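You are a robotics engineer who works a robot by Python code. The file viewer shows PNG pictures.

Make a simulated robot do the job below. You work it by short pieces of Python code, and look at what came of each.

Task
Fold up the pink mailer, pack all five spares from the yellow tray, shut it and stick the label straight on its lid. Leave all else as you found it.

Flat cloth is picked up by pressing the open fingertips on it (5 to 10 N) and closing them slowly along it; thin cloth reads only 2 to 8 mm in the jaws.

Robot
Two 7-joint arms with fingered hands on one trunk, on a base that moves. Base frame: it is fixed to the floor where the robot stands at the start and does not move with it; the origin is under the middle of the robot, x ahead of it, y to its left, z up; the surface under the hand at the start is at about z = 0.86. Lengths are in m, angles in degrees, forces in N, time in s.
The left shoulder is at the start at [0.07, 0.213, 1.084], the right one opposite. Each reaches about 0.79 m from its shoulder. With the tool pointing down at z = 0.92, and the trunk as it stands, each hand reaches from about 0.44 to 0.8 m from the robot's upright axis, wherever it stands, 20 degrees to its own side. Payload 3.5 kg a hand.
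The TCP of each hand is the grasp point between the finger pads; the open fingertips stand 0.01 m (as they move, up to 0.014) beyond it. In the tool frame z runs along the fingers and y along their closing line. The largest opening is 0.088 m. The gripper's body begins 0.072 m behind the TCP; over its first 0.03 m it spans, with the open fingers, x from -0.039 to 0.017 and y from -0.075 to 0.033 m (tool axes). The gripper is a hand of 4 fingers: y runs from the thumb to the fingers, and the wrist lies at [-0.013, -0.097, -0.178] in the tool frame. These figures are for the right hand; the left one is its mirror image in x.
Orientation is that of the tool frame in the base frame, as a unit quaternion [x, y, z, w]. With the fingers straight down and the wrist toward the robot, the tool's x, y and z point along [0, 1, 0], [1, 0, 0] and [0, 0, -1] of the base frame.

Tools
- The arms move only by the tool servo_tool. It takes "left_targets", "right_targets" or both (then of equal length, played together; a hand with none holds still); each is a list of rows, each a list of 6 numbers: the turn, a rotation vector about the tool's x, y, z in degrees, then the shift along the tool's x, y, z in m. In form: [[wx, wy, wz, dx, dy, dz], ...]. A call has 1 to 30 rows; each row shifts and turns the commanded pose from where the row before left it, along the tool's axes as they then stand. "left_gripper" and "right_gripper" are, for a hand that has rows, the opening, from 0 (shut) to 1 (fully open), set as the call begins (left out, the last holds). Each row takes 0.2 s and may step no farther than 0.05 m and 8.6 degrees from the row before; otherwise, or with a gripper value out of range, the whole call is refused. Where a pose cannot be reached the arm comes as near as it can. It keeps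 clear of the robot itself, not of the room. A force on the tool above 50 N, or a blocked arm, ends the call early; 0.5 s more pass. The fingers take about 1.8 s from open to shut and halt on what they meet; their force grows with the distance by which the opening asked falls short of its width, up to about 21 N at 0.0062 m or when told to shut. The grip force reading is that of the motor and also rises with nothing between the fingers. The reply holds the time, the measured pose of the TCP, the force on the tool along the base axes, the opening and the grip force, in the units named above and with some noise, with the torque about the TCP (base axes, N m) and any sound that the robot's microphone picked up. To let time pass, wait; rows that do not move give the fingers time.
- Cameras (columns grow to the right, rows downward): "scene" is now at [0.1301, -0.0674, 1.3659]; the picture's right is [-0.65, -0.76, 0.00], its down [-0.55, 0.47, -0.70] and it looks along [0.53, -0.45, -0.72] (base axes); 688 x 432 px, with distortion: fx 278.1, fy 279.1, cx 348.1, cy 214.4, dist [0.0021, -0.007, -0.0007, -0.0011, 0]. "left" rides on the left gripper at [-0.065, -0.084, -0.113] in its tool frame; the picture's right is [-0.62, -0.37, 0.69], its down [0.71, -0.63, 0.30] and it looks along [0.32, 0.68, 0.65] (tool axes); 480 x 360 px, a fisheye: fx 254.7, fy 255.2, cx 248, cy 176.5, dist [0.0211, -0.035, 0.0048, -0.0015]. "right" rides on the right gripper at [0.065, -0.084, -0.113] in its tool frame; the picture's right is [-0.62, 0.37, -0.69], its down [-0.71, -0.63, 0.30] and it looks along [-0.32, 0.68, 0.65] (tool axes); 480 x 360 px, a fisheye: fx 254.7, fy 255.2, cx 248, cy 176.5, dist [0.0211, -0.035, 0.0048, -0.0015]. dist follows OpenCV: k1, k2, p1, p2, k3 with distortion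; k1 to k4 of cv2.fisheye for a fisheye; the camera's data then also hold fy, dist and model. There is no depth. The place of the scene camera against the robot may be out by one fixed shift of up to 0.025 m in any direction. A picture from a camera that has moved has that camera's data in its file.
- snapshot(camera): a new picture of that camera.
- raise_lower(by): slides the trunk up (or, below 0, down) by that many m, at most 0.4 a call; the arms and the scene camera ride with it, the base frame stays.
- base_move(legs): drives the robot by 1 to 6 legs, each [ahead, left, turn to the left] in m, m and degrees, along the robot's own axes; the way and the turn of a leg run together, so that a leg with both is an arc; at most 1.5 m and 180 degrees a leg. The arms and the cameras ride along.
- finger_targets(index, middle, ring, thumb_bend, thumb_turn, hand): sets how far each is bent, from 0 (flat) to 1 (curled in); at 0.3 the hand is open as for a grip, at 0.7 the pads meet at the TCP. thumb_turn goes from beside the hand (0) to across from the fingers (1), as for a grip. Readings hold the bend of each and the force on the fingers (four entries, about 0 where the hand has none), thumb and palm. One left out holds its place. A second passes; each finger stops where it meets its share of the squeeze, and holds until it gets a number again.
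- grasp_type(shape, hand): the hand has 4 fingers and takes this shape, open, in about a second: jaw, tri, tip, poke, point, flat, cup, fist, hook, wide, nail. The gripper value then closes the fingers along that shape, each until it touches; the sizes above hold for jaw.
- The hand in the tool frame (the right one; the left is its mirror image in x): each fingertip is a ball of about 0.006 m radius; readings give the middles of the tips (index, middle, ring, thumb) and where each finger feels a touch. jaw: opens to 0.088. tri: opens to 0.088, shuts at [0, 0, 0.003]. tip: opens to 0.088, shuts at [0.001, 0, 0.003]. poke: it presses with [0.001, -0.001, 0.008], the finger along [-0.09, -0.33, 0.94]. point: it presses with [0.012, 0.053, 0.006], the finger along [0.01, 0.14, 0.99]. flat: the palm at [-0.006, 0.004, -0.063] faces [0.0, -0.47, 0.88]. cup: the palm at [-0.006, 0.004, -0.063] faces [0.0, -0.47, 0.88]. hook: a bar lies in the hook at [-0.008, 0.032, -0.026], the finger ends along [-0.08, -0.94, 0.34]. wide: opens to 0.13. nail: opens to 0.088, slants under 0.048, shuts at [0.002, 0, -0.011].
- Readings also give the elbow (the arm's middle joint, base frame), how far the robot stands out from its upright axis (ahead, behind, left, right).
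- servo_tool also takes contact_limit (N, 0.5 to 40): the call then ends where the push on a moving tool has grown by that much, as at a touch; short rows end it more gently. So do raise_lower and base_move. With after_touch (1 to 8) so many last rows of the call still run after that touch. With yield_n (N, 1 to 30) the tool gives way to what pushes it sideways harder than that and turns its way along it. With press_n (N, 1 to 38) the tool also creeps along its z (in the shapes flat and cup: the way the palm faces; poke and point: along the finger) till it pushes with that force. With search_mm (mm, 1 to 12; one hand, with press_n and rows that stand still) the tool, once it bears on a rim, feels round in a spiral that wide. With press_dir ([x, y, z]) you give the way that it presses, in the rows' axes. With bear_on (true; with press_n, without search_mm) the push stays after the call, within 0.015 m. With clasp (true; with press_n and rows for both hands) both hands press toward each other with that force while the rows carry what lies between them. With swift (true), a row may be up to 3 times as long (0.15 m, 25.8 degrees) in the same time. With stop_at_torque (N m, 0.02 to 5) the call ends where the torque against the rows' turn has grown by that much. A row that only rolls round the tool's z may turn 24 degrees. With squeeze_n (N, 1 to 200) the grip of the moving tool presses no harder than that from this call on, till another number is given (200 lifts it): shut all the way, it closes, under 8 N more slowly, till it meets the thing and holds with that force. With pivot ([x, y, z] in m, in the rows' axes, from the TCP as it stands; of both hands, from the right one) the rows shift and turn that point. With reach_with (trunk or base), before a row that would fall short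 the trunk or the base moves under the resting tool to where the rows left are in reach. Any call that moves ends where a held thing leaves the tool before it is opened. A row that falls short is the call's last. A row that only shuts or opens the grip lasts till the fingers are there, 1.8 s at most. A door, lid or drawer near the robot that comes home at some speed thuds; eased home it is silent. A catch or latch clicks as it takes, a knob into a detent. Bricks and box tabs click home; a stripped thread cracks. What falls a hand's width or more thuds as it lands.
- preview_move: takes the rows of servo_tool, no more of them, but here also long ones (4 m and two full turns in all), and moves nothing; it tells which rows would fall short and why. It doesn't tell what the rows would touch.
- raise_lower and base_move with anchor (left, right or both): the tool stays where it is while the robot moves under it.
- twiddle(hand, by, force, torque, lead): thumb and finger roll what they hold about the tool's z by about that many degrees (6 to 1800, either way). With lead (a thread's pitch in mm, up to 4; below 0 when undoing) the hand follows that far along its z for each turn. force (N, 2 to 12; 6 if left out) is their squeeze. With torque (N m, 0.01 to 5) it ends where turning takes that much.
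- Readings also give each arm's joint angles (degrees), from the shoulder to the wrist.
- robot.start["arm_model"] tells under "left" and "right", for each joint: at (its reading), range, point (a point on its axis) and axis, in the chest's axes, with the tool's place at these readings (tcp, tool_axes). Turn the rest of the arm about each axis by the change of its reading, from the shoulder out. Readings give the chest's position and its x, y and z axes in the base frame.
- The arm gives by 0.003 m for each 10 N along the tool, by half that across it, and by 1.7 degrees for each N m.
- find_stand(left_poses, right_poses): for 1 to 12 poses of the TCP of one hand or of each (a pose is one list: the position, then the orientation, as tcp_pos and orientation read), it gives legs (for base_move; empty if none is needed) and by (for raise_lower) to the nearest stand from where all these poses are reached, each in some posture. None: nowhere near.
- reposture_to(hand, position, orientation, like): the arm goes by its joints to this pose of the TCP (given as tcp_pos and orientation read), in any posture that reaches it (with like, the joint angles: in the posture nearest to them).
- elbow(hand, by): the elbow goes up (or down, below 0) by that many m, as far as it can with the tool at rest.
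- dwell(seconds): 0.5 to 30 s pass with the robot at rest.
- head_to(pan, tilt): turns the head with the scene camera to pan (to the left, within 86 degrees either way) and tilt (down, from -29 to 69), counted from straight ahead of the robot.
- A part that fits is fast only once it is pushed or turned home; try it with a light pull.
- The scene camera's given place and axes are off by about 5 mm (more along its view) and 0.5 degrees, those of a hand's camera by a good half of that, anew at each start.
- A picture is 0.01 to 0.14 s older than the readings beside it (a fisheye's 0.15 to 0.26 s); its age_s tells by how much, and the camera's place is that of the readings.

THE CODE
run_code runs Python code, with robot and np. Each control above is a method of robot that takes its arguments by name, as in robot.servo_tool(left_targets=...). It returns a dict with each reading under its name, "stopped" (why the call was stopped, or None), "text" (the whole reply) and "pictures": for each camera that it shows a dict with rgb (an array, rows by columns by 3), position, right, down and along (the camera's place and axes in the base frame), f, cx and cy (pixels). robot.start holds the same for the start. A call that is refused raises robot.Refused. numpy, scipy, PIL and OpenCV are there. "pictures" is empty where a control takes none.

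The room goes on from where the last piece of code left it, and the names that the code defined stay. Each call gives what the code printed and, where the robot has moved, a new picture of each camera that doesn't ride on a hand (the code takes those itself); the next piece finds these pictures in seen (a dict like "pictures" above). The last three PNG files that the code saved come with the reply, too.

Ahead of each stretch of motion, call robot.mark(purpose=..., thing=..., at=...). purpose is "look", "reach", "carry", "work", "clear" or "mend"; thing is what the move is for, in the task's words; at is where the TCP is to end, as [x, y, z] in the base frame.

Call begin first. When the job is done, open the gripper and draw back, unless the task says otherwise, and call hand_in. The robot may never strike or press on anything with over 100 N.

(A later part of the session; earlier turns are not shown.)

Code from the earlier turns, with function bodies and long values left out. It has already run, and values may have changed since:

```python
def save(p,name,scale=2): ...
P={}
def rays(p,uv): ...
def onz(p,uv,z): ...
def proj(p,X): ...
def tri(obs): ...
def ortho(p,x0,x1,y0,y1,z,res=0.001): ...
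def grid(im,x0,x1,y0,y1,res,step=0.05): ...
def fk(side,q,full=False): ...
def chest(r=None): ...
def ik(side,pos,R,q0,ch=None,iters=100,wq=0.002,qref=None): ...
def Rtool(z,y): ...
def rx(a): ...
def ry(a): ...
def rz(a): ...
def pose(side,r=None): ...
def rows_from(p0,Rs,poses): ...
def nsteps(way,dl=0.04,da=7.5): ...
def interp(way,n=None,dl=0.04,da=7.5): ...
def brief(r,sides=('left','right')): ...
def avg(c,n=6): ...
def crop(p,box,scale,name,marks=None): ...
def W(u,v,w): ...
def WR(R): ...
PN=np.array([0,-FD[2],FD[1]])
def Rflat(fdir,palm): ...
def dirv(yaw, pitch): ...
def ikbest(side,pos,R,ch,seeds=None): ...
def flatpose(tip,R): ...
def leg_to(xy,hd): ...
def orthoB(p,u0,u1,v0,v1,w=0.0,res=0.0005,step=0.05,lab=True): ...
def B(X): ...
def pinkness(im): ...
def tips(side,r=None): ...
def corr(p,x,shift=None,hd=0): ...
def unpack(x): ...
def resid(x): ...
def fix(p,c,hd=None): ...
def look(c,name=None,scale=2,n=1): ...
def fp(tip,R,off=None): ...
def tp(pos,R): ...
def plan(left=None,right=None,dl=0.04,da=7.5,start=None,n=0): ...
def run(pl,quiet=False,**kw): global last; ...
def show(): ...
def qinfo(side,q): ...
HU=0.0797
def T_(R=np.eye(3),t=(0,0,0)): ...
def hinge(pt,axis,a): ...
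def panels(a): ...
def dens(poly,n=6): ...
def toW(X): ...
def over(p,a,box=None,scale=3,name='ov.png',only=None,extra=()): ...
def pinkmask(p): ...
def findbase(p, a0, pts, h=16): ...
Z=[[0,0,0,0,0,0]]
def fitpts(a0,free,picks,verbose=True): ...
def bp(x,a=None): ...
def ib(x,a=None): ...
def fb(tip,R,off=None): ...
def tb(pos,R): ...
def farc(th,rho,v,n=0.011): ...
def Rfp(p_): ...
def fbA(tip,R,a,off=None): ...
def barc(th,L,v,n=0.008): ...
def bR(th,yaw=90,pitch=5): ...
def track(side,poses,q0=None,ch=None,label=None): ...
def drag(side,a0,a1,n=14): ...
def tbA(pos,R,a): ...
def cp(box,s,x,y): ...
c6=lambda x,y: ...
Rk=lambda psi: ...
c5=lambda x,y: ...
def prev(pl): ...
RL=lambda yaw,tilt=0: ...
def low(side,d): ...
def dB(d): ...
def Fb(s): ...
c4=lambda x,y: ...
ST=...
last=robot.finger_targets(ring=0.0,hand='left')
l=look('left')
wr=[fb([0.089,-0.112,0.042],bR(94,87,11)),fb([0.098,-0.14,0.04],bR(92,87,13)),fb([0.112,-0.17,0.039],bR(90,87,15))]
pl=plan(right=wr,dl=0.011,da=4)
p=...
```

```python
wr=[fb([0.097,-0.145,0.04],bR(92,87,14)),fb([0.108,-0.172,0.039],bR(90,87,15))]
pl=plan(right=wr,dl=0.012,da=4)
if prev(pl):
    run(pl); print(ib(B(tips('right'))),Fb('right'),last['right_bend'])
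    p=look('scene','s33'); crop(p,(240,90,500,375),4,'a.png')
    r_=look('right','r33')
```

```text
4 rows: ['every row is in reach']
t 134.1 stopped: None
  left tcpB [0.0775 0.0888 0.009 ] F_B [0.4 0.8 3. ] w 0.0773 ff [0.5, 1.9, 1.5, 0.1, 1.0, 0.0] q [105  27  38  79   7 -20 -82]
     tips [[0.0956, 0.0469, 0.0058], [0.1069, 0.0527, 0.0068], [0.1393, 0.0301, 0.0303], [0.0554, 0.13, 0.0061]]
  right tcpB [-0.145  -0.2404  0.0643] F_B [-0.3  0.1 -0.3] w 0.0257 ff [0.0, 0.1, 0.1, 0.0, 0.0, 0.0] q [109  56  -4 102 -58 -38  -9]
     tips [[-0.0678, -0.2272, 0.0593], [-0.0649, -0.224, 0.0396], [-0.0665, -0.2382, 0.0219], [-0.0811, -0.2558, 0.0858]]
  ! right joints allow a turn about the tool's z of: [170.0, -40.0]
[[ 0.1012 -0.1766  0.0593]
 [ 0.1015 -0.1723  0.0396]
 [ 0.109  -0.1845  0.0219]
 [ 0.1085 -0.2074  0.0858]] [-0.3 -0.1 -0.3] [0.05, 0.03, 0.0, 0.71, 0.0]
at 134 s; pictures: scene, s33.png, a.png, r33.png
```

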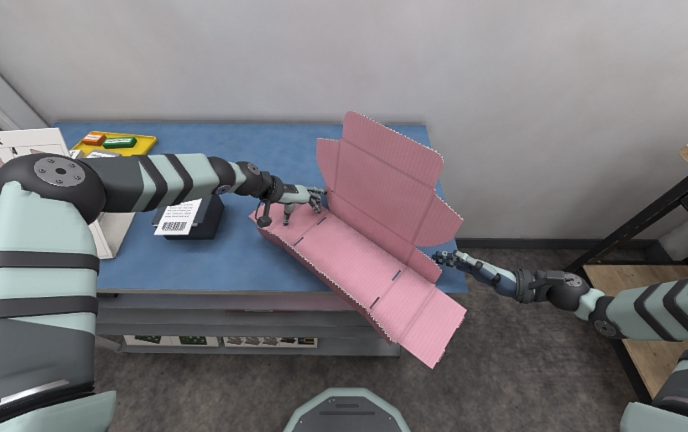

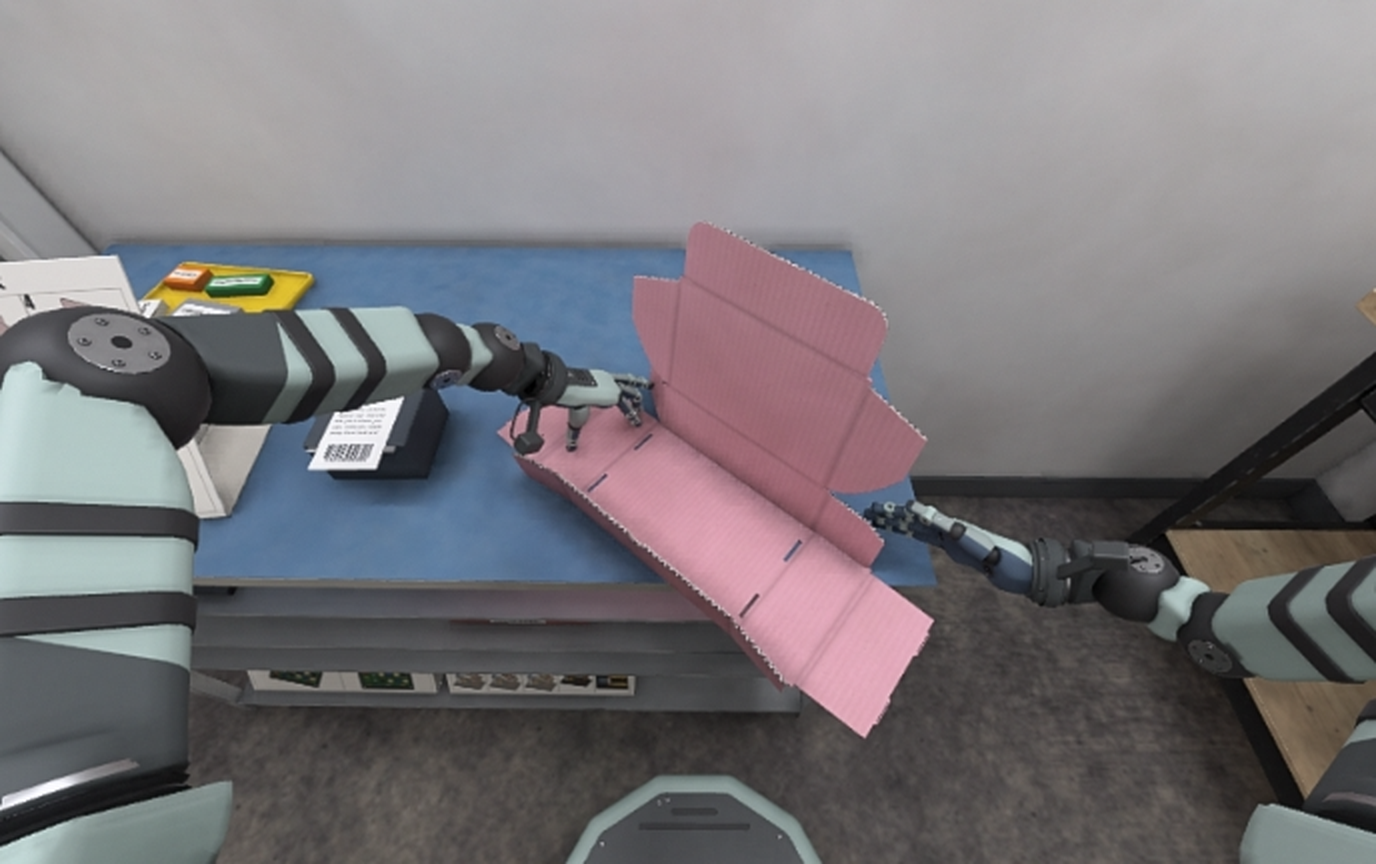

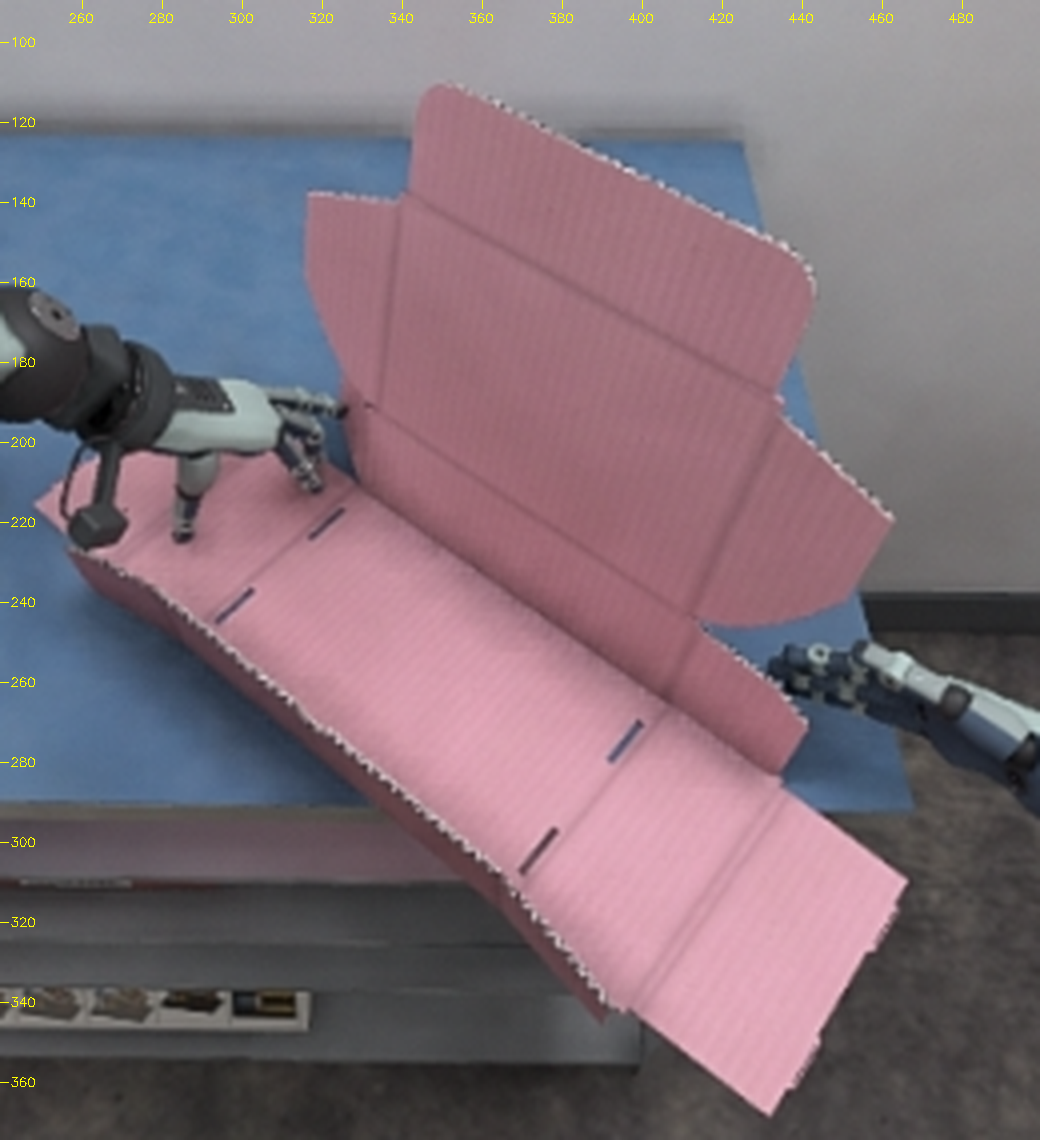

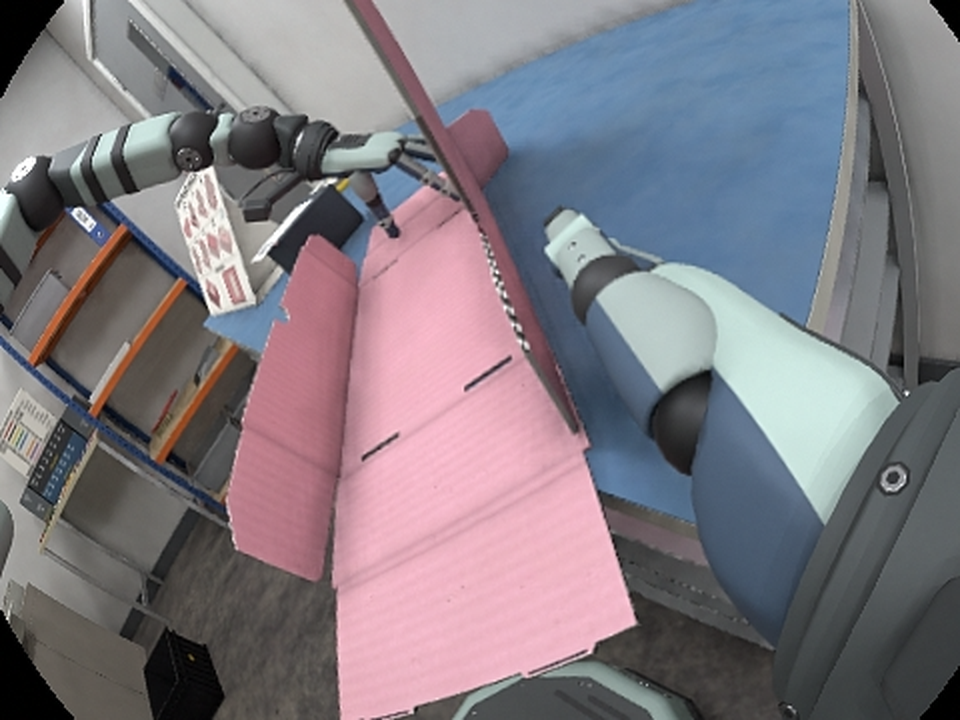

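```python
p=P['s33']; r_=P['r33']
ST=fitpts(dict(ST,back=86,wingR=0,ebL=-50),['u','v','yaw','back','lid','wingR','ebR','ebL'],[(p,'inL',1,c4(34,505)),(p,'inR',2,c4(908,881)),(p,'inR',1,c4(770,1115)),(p,'wingR',5,c4(894,518)),(p,'wingL',5,c4(309,192)),(p,'base',1,c4(667,703)),(p,'lid',1,c4(780,399)),(p,'lid',2,c4(406,192)),(p,'back',1,c4(696,618)),(p,'ebR',2,c4(808,722)),(p,'base',2,c4(357,482)),(r_,'ebL',2,(490/2,111/2)),(r_,'ebL',1,(509/2,150/2))])
Rh5=RL(-72)@rx(-1.0)
p0,R0_=pose('left')
wl=[(p0+dB([-0.008,0,0.012]),R0_),tb([-0.003,0.10,0.024],RL(-52)),tb([-0.003,0.068,0.022],Rh5),tb([-0.003,0.066,0.011],Rh5)]
robot.mark(purpose='reach',thing='hold the base of the pink mailer down',at=list(wl[-1][0]))
pl=plan(left=wl,dl=0.014,da=6)
if prev(pl):
    run(pl,left_gripper=0.67,quiet=True)
    run(dict(left_targets=Z*3),press_n=22,bear_on=True); print(ib(B(tips('left'))),last['left_bend'])
    p=look('scene','s34'); over(p,ST,(240,90,500,375),4,'ov.png')
    r_=look('right'); over(r_,ST,None,2,'ov2.png')
```

```text
{'u': -0.0409, 'v': -0.0222, 'yaw': -40.8658, 'front': 82.7275, 'efL': -9.486, 'efR': -10.2406, 'back': 79.242, 'ebL': -38.8969, 'lid': 1.8049, 'ebR': 1.5377, 'wingR': -2.1757} res [0.1, -0.1, 0.0, 0.0, -0.4, 0.6, -0.6, -0.4, -0.2, -0.6, 0.5, -0.2, -0.1, -1.1, -1.6, -0.9, 1.2, 0.4, 0.5, 0.4, 0.7, 1.3, -0.7, -0.9, 0.8, 1.9]
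11 rows: ['every row is in reach']
t 137.7 stopped: None
  left tcpB [0.0023 0.029  0.0076] F_B [-0.2  2.8 20.2] w 0.0878 ff [0.0, 15.6, 0.0, 0.0, 4.3, 0.1] q [ 105   13   31   73   -4  -50 -109]
     tips [[-0.0216, -0.0139, 0.007], [-0.008, -0.0199, 0.006], [0.0045, -0.0258, 0.0099], [0.0226, 0.0767, 0.0047]]
  right tcpB [-0.1462 -0.2411  0.0648] F_B [-0.3  0.2  0.1] w 0.0257 ff [0.0, 0.1, 0.0, 0.0, 0.0, 0.1] q [108  56  -3 102 -58 -38  -8]
     tips [[-0.0689, -0.2278, 0.06], [-0.0661, -0.2247, 0.0402], [-0.0676, -0.2389, 0.0226], [-0.0823, -0.2565, 0.0864]]
  ! left joints allow a turn about the tool's z of: [140.0, -190.0]
[[ 0.0092  0.0189  0.007 ]
 [ 0.0234  0.0233  0.006 ]
 [ 0.0367  0.027   0.0099]
 [-0.0166  0.1163  0.0047]] [0.31, 0.31, 0.31, 0.33, 0.97]
at 138 s; pictures: scene, s34.png, ov.png, ov2.png
```

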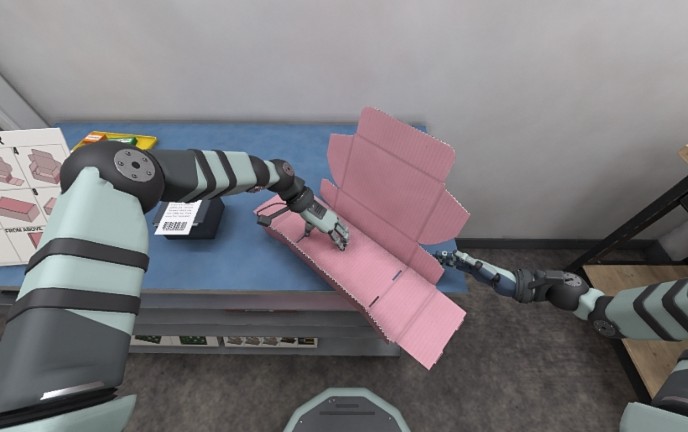

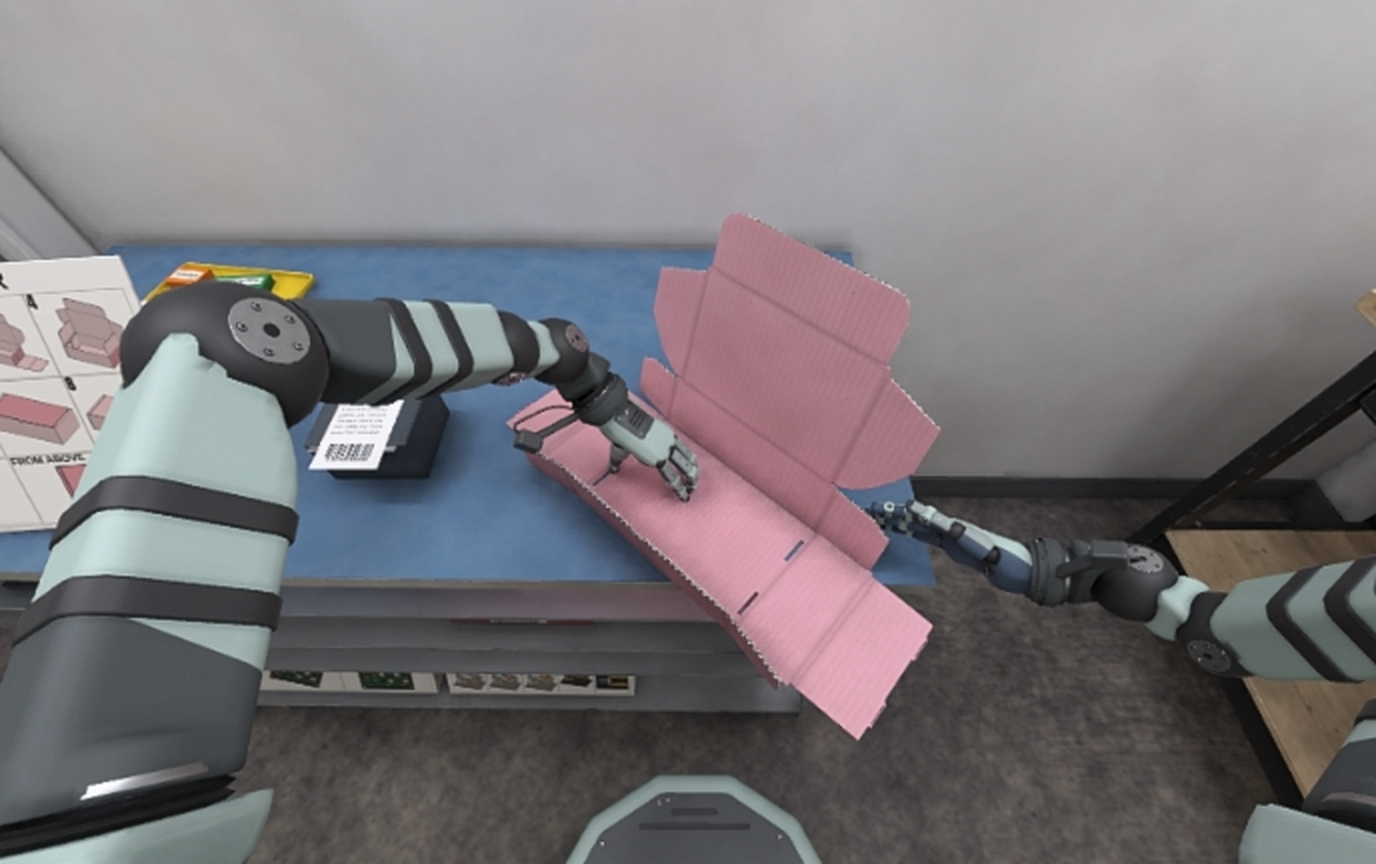

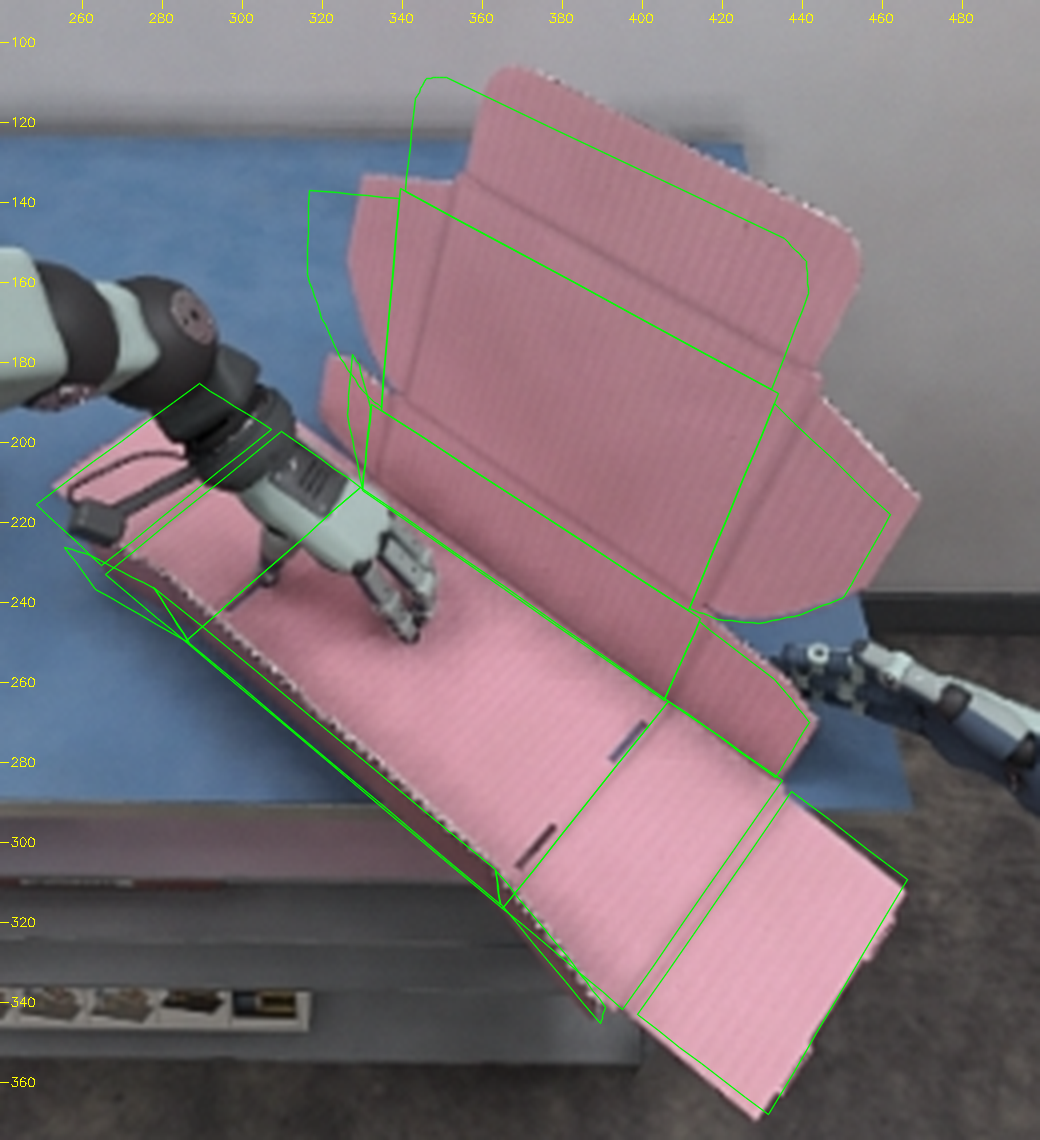

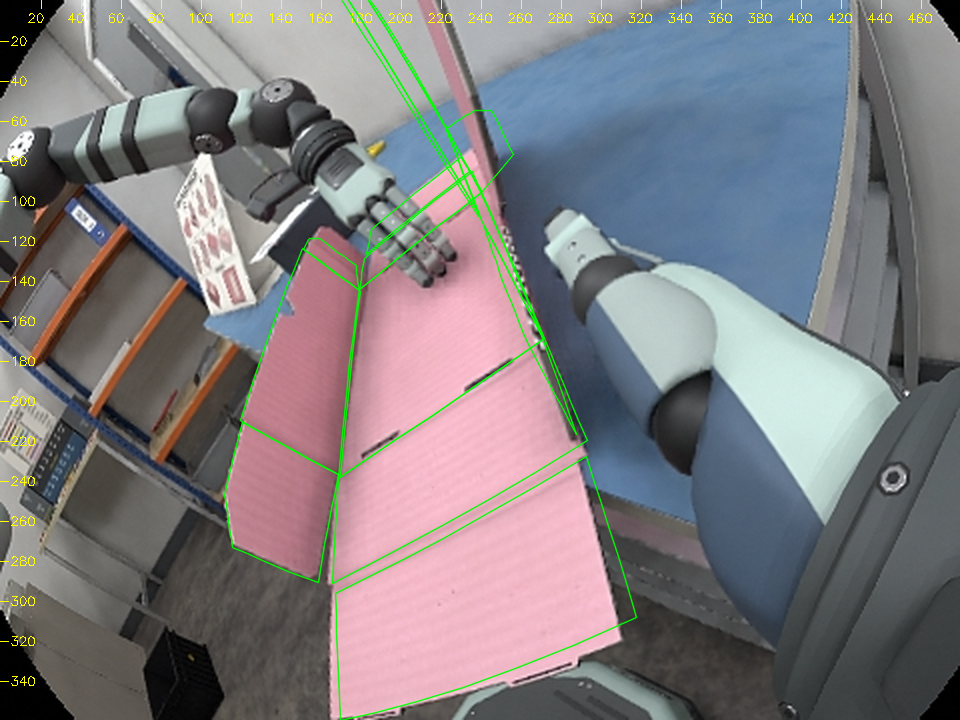

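```python
p=P['s34']
ST=fitpts(dict(ST,back=72,ebL=-3,lid=0),['u','v','yaw','back','lid','wingR','ebR','ebL'],[(p,'inL',1,c4(50,485)),(p,'inR',2,c4(905,891)),(p,'inR',1,c4(757,1120)),(p,'wingR',5,c4(921,498)),(p,'wingL',5,c4(363,175)),(p,'lid',1,c4(823,375)),(p,'lid',2,c4(462,173)),(p,'back',1,c4(712,612)),(p,'ebR',2,c4(819,720)),(p,'ebL',2,c4(327,355)),(p,'ebR',1,c4(781,780))])
print(ib(B(tips('right'))))
def ear(phi,r,w,s=-1,back=True,n=0.0075):
    t=np.radians(phi); e=1 if back else -1
    return [e*(HU-r*np.sin(t)+n*np.cos(t)),s*(0.1225+r*np.cos(t)+n*np.sin(t)),w]
def eR(yaw,pitch=15,s=-1):   # hand on edge, palm toward the robot
    d=dirv(-s*yaw,pitch); h=dirv(-s*yaw,0); return Rflat(d,s*np.array([h[1],-h[0],0]))
print(np.round(eR(88)@PN,2),np.round(eR(88,s=1)@PN,2))
way=[fb(ear(ph,r,w),eR(yw)) for ph,r,w,yw in ((-5,.05,.04,88),(15,.05,.04,88),(40,.05,.038,88),(65,.05,.037,88),(90,.05,.036,86),(115,.052,.036,80),(138,.054,.036,72))]
q=track('right',way)
for t in way[-3:]: print(np.round(ib(B(t[0]+np.array(last['right_fingertips'])@t[1].T)),3).tolist())
```

```text
{'u': -0.0376, 'v': -0.0254, 'yaw': -43.1084, 'front': 82.7275, 'efL': -9.486, 'efR': -10.2406, 'back': 73.4179, 'ebL': -11.8184, 'lid': -2.2002, 'ebR': -1.015, 'wingR': -0.9216} res [0.6, 0.8, 0.4, 0.2, -0.3, 0.3, -0.1, -0.1, 0.2, -0.9, -0.4, -1.0, -0.7, -1.1, 0.3, 0.8, 0.2, 0.0, 0.0, 0.1, -0.1, 0.0]
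[[ 0.1155 -0.1692  0.06  ]
 [ 0.1154 -0.1649  0.0402]
 [ 0.124  -0.1763  0.0226]
 [ 0.1253 -0.1992  0.0864]]
[-1.    0.03  0.  ] [-1.   -0.03  0.  ]
0 err 0 mm 0 deg q [111  57 -10 113 -58 -32 -16] elbow [-0.29 -0.49  0.35] wrist [-0.21 -0.42  0.1 ]
1 err 0 mm 0 deg q [112  56 -11 117 -58 -30 -19] elbow [-0.28 -0.49  0.35] wrist [-0.23 -0.4   0.1 ]
2 err 0 mm 0 deg q [110  55 -10 120 -57 -26 -23] elbow [-0.28 -0.48  0.34] wrist [-0.24 -0.39  0.1 ]
3 err 0 mm 0 deg q [107  53  -7 123 -57 -22 -25] elbow [-0.27 -0.48  0.34] wrist [-0.24 -0.36  0.1 ]
4 err 0 mm 0 deg q [103  51  -2 125 -57 -16 -26] elbow [-0.26 -0.47  0.33] wrist [-0.24 -0.34  0.09]
5 err 0 mm 0 deg q [ 98  49   4 128 -59  -5 -28] elbow [-0.25 -0.46  0.32] wrist [-0.24 -0.31  0.09]
6 err 0 mm 0 deg q [ 92  46  11 129 -62   7 -30] elbow [-0.24 -0.45  0.29] wrist [-0.25 -0.28  0.09]
[[0.022, -0.135, 0.057], [0.022, -0.131, 0.037], [0.029, -0.143, 0.019], [0.029, -0.166, 0.083]]
[[0.021, -0.112, 0.057], [0.022, -0.107, 0.037], [0.027, -0.12, 0.019], [0.025, -0.143, 0.083]]
[[0.029, -0.091, 0.057], [0.03, -0.086, 0.037], [0.034, -0.1, 0.019], [0.029, -0.122, 0.083]]
at 138 s; pictures: none, as the robot has not moved
```

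```python
way=[fb(ear(ph,r,w),eR(yw)) for ph,r,w,yw in ((-8,.048,.039,89),(15,.048,.037,89),(40,.047,.035,89),(65,.046,.033,88),(90,.044,.032,86),(115,.042,.031,80),(140,.042,.031,72))]
pl=plan(right=way,dl=0.012,da=5)
robot.mark(purpose='work',thing='fold in the right back ear of the pink mailer',at=list(way[-1][0]))
if prev(pl):
    run(pl); print(ib(B(tips('right'))),Fb('right'))
    p=look('scene','s35'); over(p,dict(ST,ebR=130),(300,150,500,375),5,'ov.png',extra=[[t] for t in tips('right')])
    l=look('left'); over(l,dict(ST,ebR=130),None,2,'ov2.png')
```

```text
15 rows: ['every row is in reach']
t 142.0 stopped: None
  left tcpB [0.0036 0.0273 0.0075] F_B [-1.2  2.2 21.5] w 0.08 ff [0.1, 13.5, 0.0, 0.0, 7.3, 0.0] q [ 105   13   31   73   -4  -50 -109]
     tips [[-0.0195, -0.0149, 0.0055], [-0.0074, -0.0212, 0.0065], [0.0055, -0.0275, 0.0097], [0.0232, 0.0733, 0.0054]]
  right tcpB [-0.1536 -0.1089  0.0575] F_B [-1.   0.1  0.7] w 0.0257 ff [0.0, 0.7, 0.0, 0.0, 0.1, 0.0] q [ 91  48  11 128 -61   5 -30]
     tips [[-0.0767, -0.1233, 0.0515], [-0.0731, -0.1209, 0.0317], [-0.0797, -0.1335, 0.0139], [-0.0988, -0.1459, 0.0778]]
  ! right joints allow a turn about the tool's z of: [240.0, -200.0]
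[[ 0.0383 -0.0981  0.0515]
 [ 0.0394 -0.094   0.0317]
 [ 0.0431 -0.1077  0.0139]
 [ 0.0377 -0.1298  0.0778]] [-0.8 -0.7  0.7]
at 142 s; pictures: scene, s35.png, ov.png, ov2.png
```

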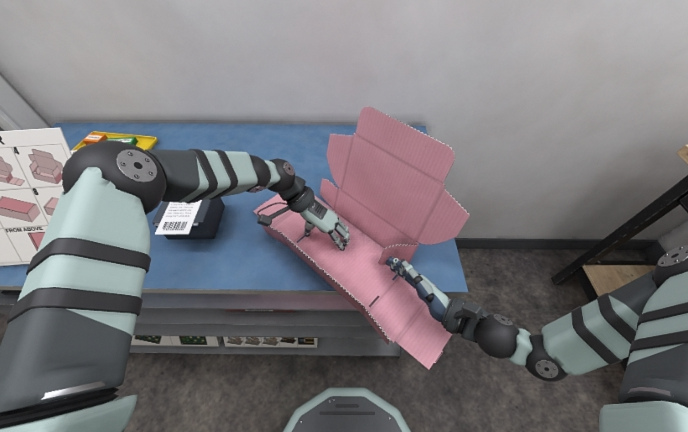

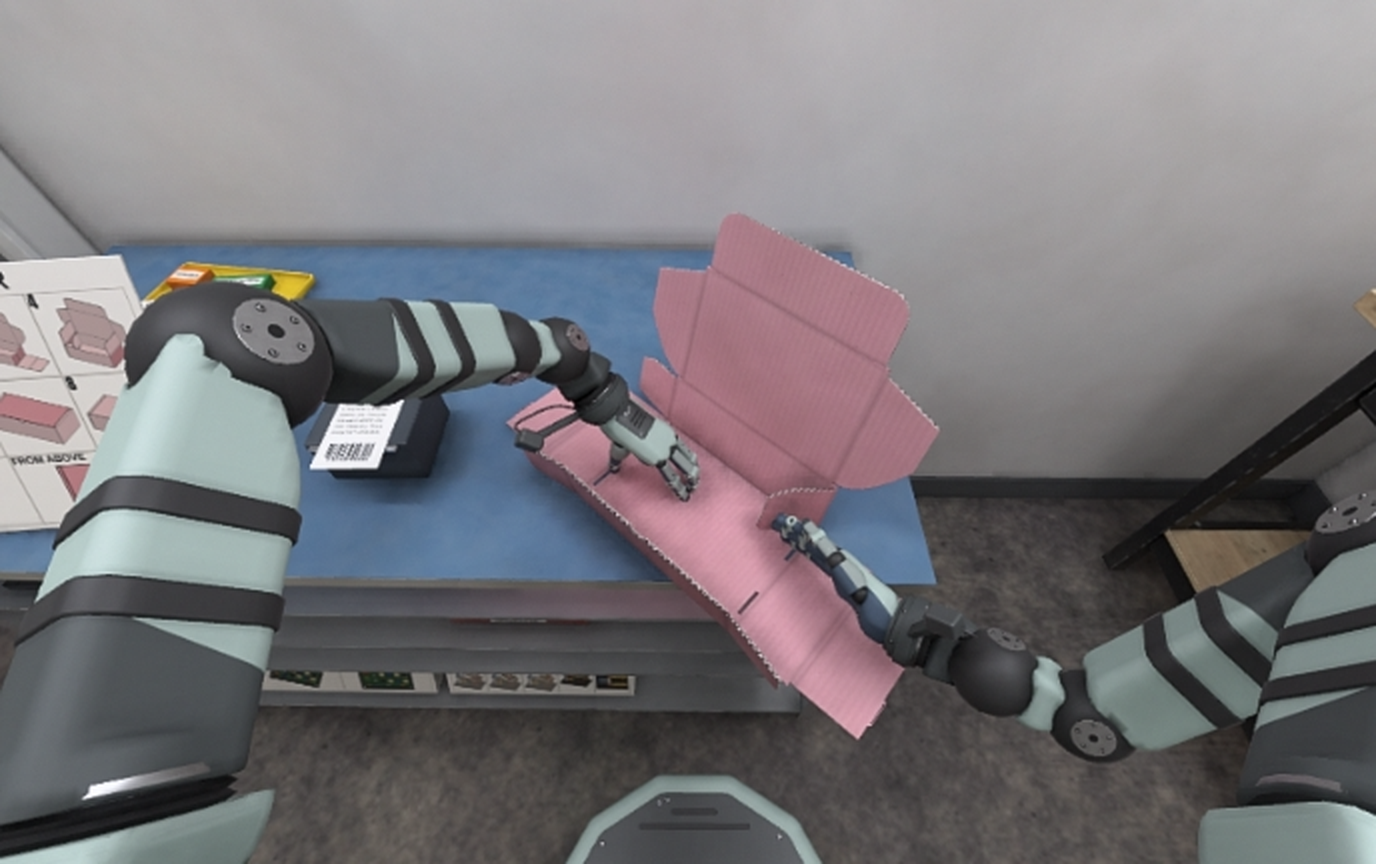

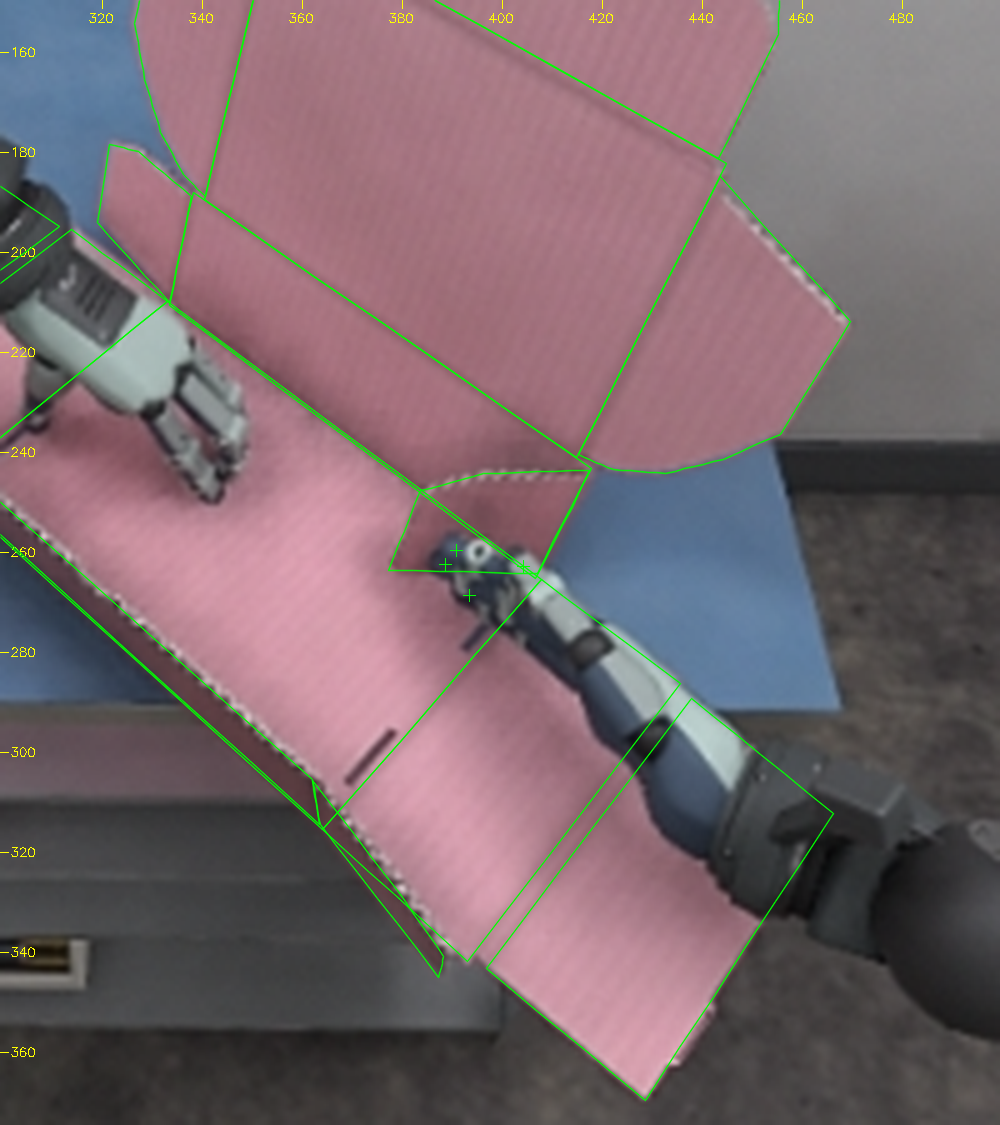

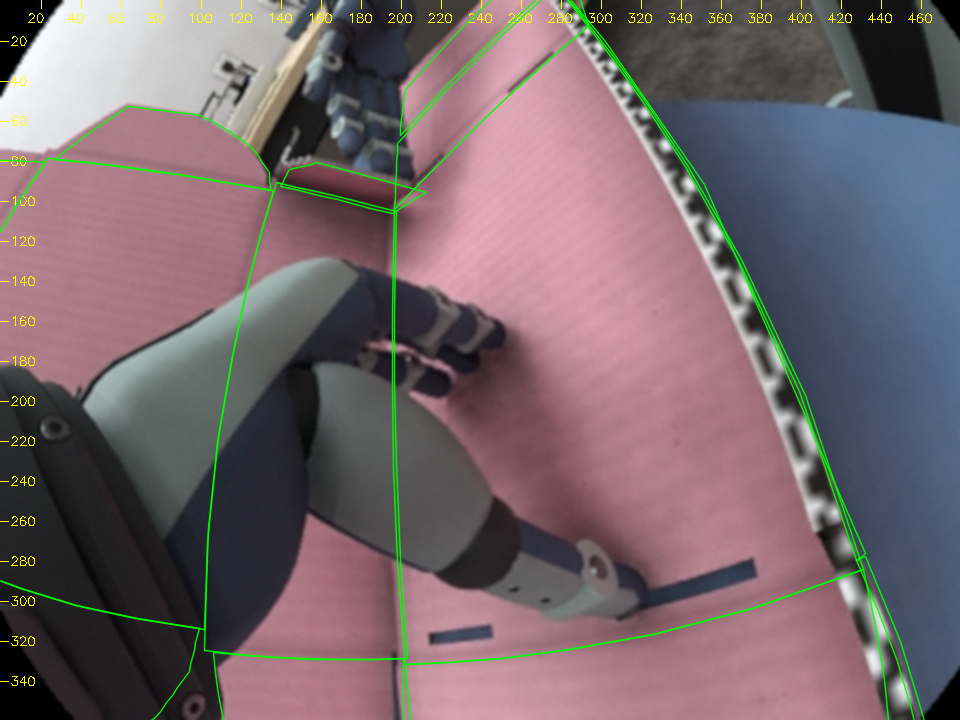

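```python
w1=[fb(ear(152,.044,.032),eR(72)),fb([0.02,-0.13,0.034],eR(80)),fb([0.005,-0.18,0.036],eR(92)),fb([-0.04,-0.222,0.04],eR(104)),fb([-0.095,-0.228,0.04],eR(114)),fb([-0.125,-0.205,0.04],eR(116)),fb([-0.118,-0.172,0.04],eR(114))]
w2=[fb(ear(ph,r,w,back=False),eR(yw)) for ph,r,w,yw in ((-5,.052,.039,112),(20,.05,.038,108),(45,.048,.036,104),(70,.046,.035,102),(95,.045,.034,102),(120,.044,.034,106),(148,.044,.034,112))]
q=track('right',w1+w2)
prev(plan(right=w1,dl=0.018,da=5)); prev(plan(right=w1+w2,dl=0.025,da=7))
```

```text
0 err 0 mm 0 deg q [ 92  48  12 126 -60   5 -27] elbow [-0.24 -0.45  0.3 ] wrist [-0.24 -0.28  0.09]
1 err 0 mm 0 deg q [ 97  52   1 129 -59  -8 -32] elbow [-0.26 -0.47  0.31] wrist [-0.27 -0.32  0.09]
2 err 0 mm 0 deg q [106  51 -14 125 -59 -27 -31] elbow [-0.27 -0.47  0.34] wrist [-0.27 -0.37  0.09]
3 err 0 mm 0 deg q [109  48 -23 126 -59 -38 -38] elbow [-0.26 -0.46  0.35] wrist [-0.28 -0.39  0.1 ]
4 err 0 mm 0 deg q [106  41 -22 130 -55 -39 -45] elbow [-0.23 -0.44  0.35] wrist [-0.29 -0.36  0.1 ]
5 err 0 mm 0 deg q [103  36 -16 133 -53 -33 -46] elbow [-0.21 -0.42  0.34] wrist [-0.29 -0.33  0.1 ]
6 err 0 mm 0 deg q [102  35 -10 131 -54 -28 -41] elbow [-0.21 -0.41  0.34] wrist [-0.27 -0.31  0.1 ]
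7 err 0 mm 0 deg q [104  38 -12 129 -55 -31 -37] elbow [-0.21 -0.42  0.35] wrist [-0.26 -0.33  0.1 ]
8 err 0 mm 0 deg q [104  40 -12 127 -56 -30 -35] elbow [-0.22 -0.43  0.35] wrist [-0.26 -0.34  0.1 ]
9 err 0 mm 0 deg q [104  42 -10 126 -57 -28 -33] elbow [-0.23 -0.44  0.34] wrist [-0.25 -0.34  0.09]
10 err 0 mm 0 deg q [103  42  -7 125 -58 -26 -30] elbow [-0.23 -0.44  0.34] wrist [-0.24 -0.33  0.09]
11 err 0 mm 0 deg q [102  40  -4 122 -57 -24 -26] elbow [-0.22 -0.43  0.34] wrist [-0.22 -0.32  0.09]
12 err 0 mm 0 deg q [102  37   0 118 -56 -26 -22] elbow [-0.21 -0.42  0.34] wrist [-0.2  -0.31  0.09]
13 err 0 mm 0 deg q [102  33   4 114 -55 -29 -18] elbow [-0.2  -0.4   0.34] wrist [-0.17 -0.29  0.09]
17 rows: ['every row is in reach']
18 rows: ['every row is in reach']
at 142 s; pictures: scene
```

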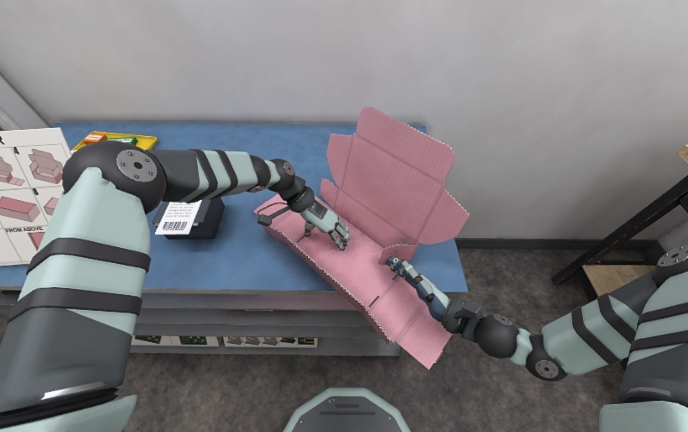

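```python
robot.mark(purpose='reach',thing='right front ear of the pink mailer',at=list(w1[-1][0]))
run(plan(right=w1,dl=0.018,da=5),quiet=True)
p=look('scene'); over(p,dict(ST,ebR=75),(300,150,500,375),5,'ov.png',extra=[[t] for t in tips('right')])
print(last['stopped'],ib(B(tips('right'))))
w2=[fb(ear(ph,r,w,back=False),eR(yw)) for ph,r,w,yw in ((-5,.052,.039,111),(20,.05,.038,107),(45,.048,.036,103),(70,.046,.035,100),(95,.045,.034,99),(120,.044,.034,99),(148,.044,.034,100))]
pl=plan(right=w2,dl=0.012,da=5)
robot.mark(purpose='work',thing='fold in the right front ear of the pink mailer',at=list(w2[-1][0]))
if last['stopped'] is None and prev(pl):
    run(pl); print(ib(B(tips('right'))),Fb('right'))
    p=look('scene'); over(p,dict(ST,ebR=75,efR=135),(300,150,500,375),5,'ov2.png',extra=[[t] for t in tips('right')])
    l=look('left'); over(l,dict(ST,ebR=75,efR=135),None,2,'ov3.png')
```

```text
None [[-0.1247 -0.1804  0.0606]
 [-0.1267 -0.1765  0.0395]
 [-0.1149 -0.1843  0.023 ]
 [-0.1038 -0.2043  0.0869]]
12 rows: ['every row is in reach']
t 148.7 stopped: None
  left tcpB [0.0037 0.0273 0.0074] F_B [ 0.1  2.1 21.3] w 0.0859 ff [0.2, 12.9, 0.0, 0.1, 8.2, 0.1] q [ 105   13   31   73   -4  -50 -109]
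     tips [[-0.0194, -0.0149, 0.0055], [-0.0073, -0.0212, 0.0065], [0.0056, -0.0275, 0.0097], [0.0233, 0.0734, 0.0052]]
  right tcpB [-0.2173 -0.0809  0.0616] F_B [-1.3 -0.9  0.1] w 0.0257 ff [0.1, 0.9, 0.0, 0.1, 0.0, 0.0] q [ 99  40   6 125 -52 -15 -27]
     tips [[-0.1417, -0.0583, 0.0555], [-0.1409, -0.055, 0.0349], [-0.1403, -0.0676, 0.0172], [-0.1516, -0.0883, 0.0819]]
  ! right joints allow a turn about the tool's z of: [260.0, -90.0]
[[-0.0535 -0.0951  0.0555]
 [-0.0552 -0.0921  0.0349]
 [-0.0461 -0.101   0.0172]
 [-0.0402 -0.1238  0.0819]] [-0.3 -1.6  0.1]
at 149 s; pictures: scene, ov.png, ov2.png, ov3.png
```

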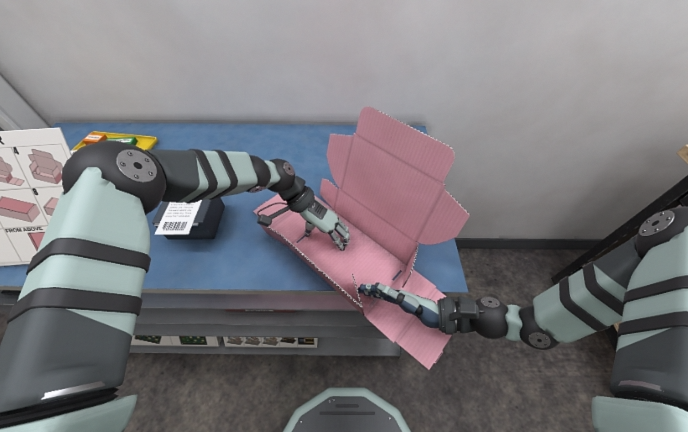

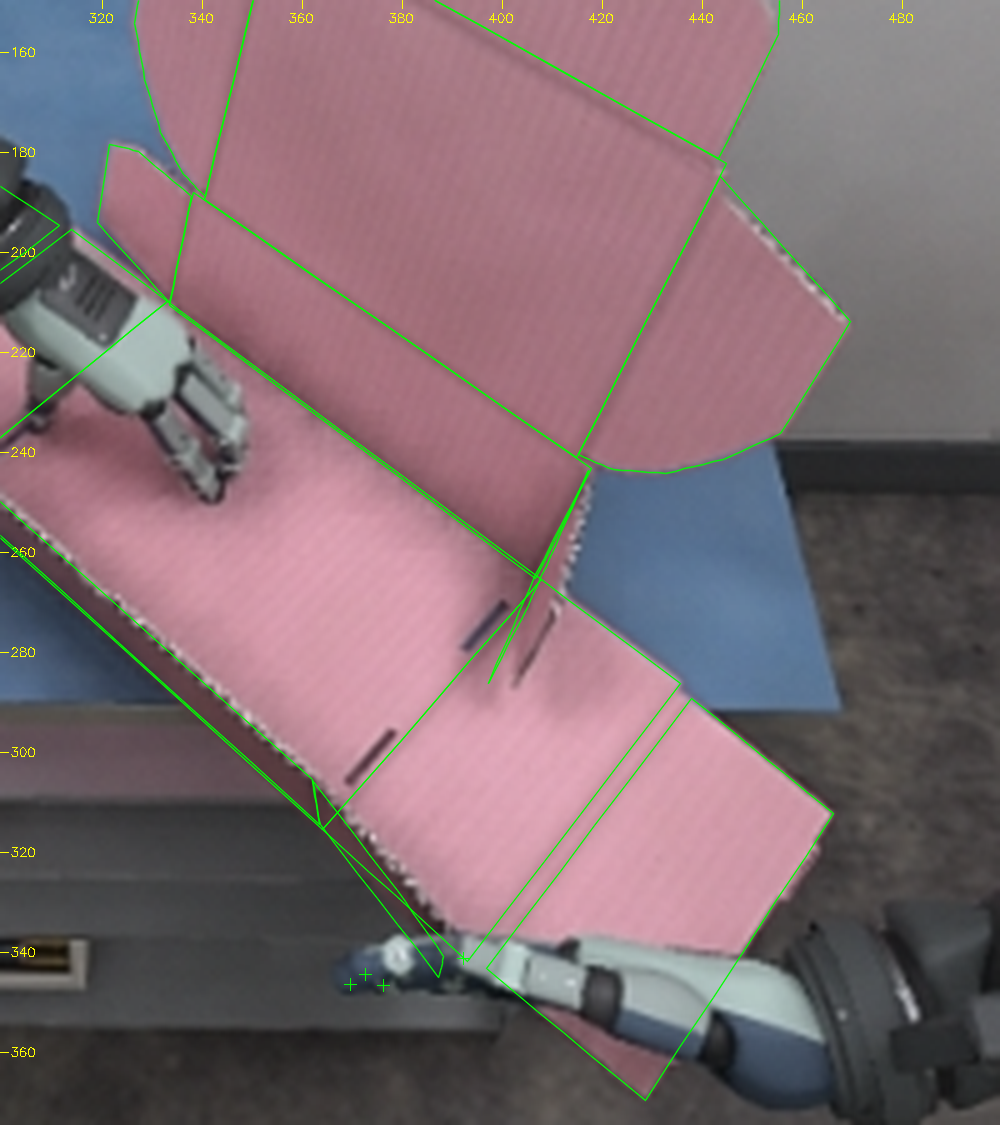

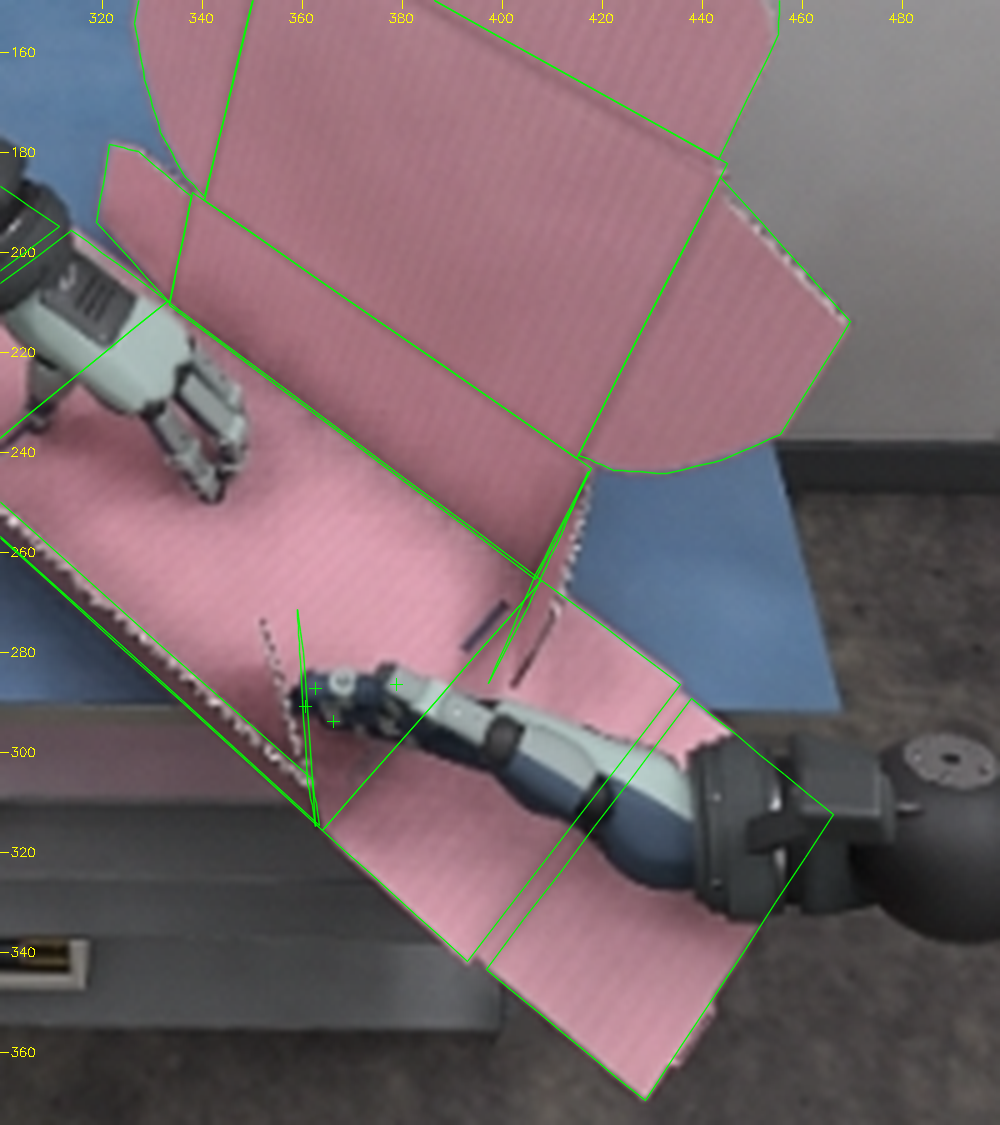

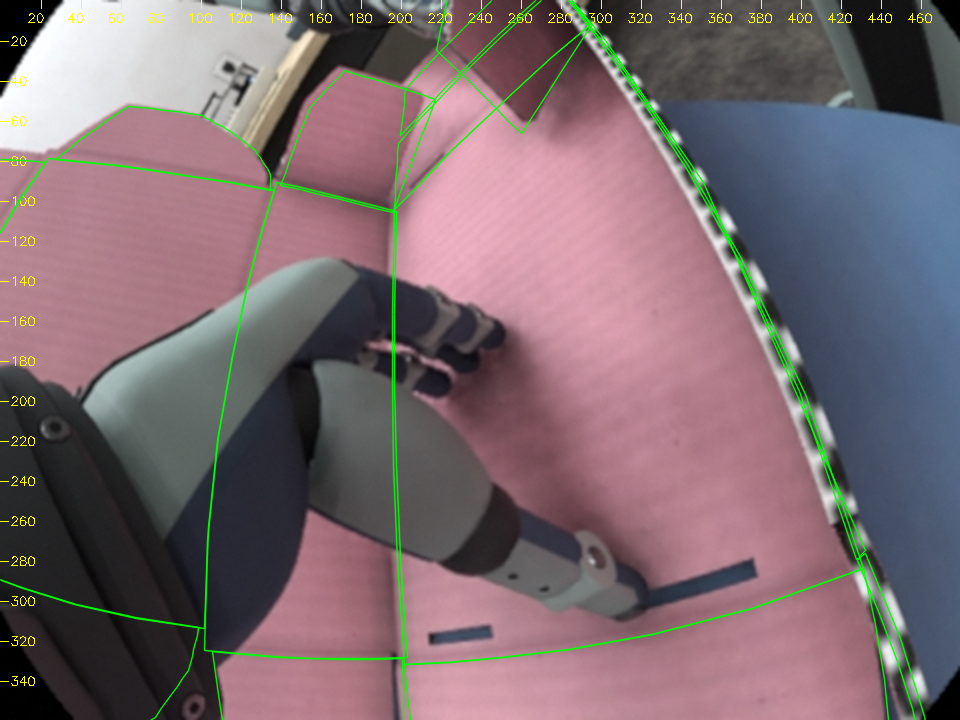

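```python
print(ST)
p=look('scene','s0.png',2)
p=look('right','r0.png',2)
p=look('left','l0.png',2)
show()
```

```text
{'u': -0.0376, 'v': -0.0254, 'yaw': -43.1084, 'front': 82.7275, 'efL': -9.486, 'efR': -10.2406, 'back': 73.4179, 'ebL': -11.8184, 'lid': -2.2002, 'ebR': -1.015, 'wingR': -0.9216}
t 148.7 stopped: None
  left tcpB [0.0037 0.0273 0.0074] F_B [ 0.1  2.1 21.3] w 0.0859 ff [0.2, 12.9, 0.0, 0.1, 8.2, 0.1] q [ 105   13   31   73   -4  -50 -109]
     tips [[-0.0194, -0.0149, 0.0055], [-0.0073, -0.0212, 0.0065], [0.0056, -0.0275, 0.0097], [0.0233, 0.0734, 0.0052]]
  right tcpB [-0.2173 -0.0809  0.0616] F_B [-1.3 -0.9  0.1] w 0.0257 ff [0.1, 0.9, 0.0, 0.1, 0.0, 0.0] q [ 99  40   6 125 -52 -15 -27]
     tips [[-0.1417, -0.0583, 0.0555], [-0.1409, -0.055, 0.0349], [-0.1403, -0.0676, 0.0172], [-0.1516, -0.0883, 0.0819]]
  ! right joints allow a turn about the tool's z of: [260.0, -90.0]
at 149 s; pictures: s0.png.png, r0.png.png, l0.png.png
```

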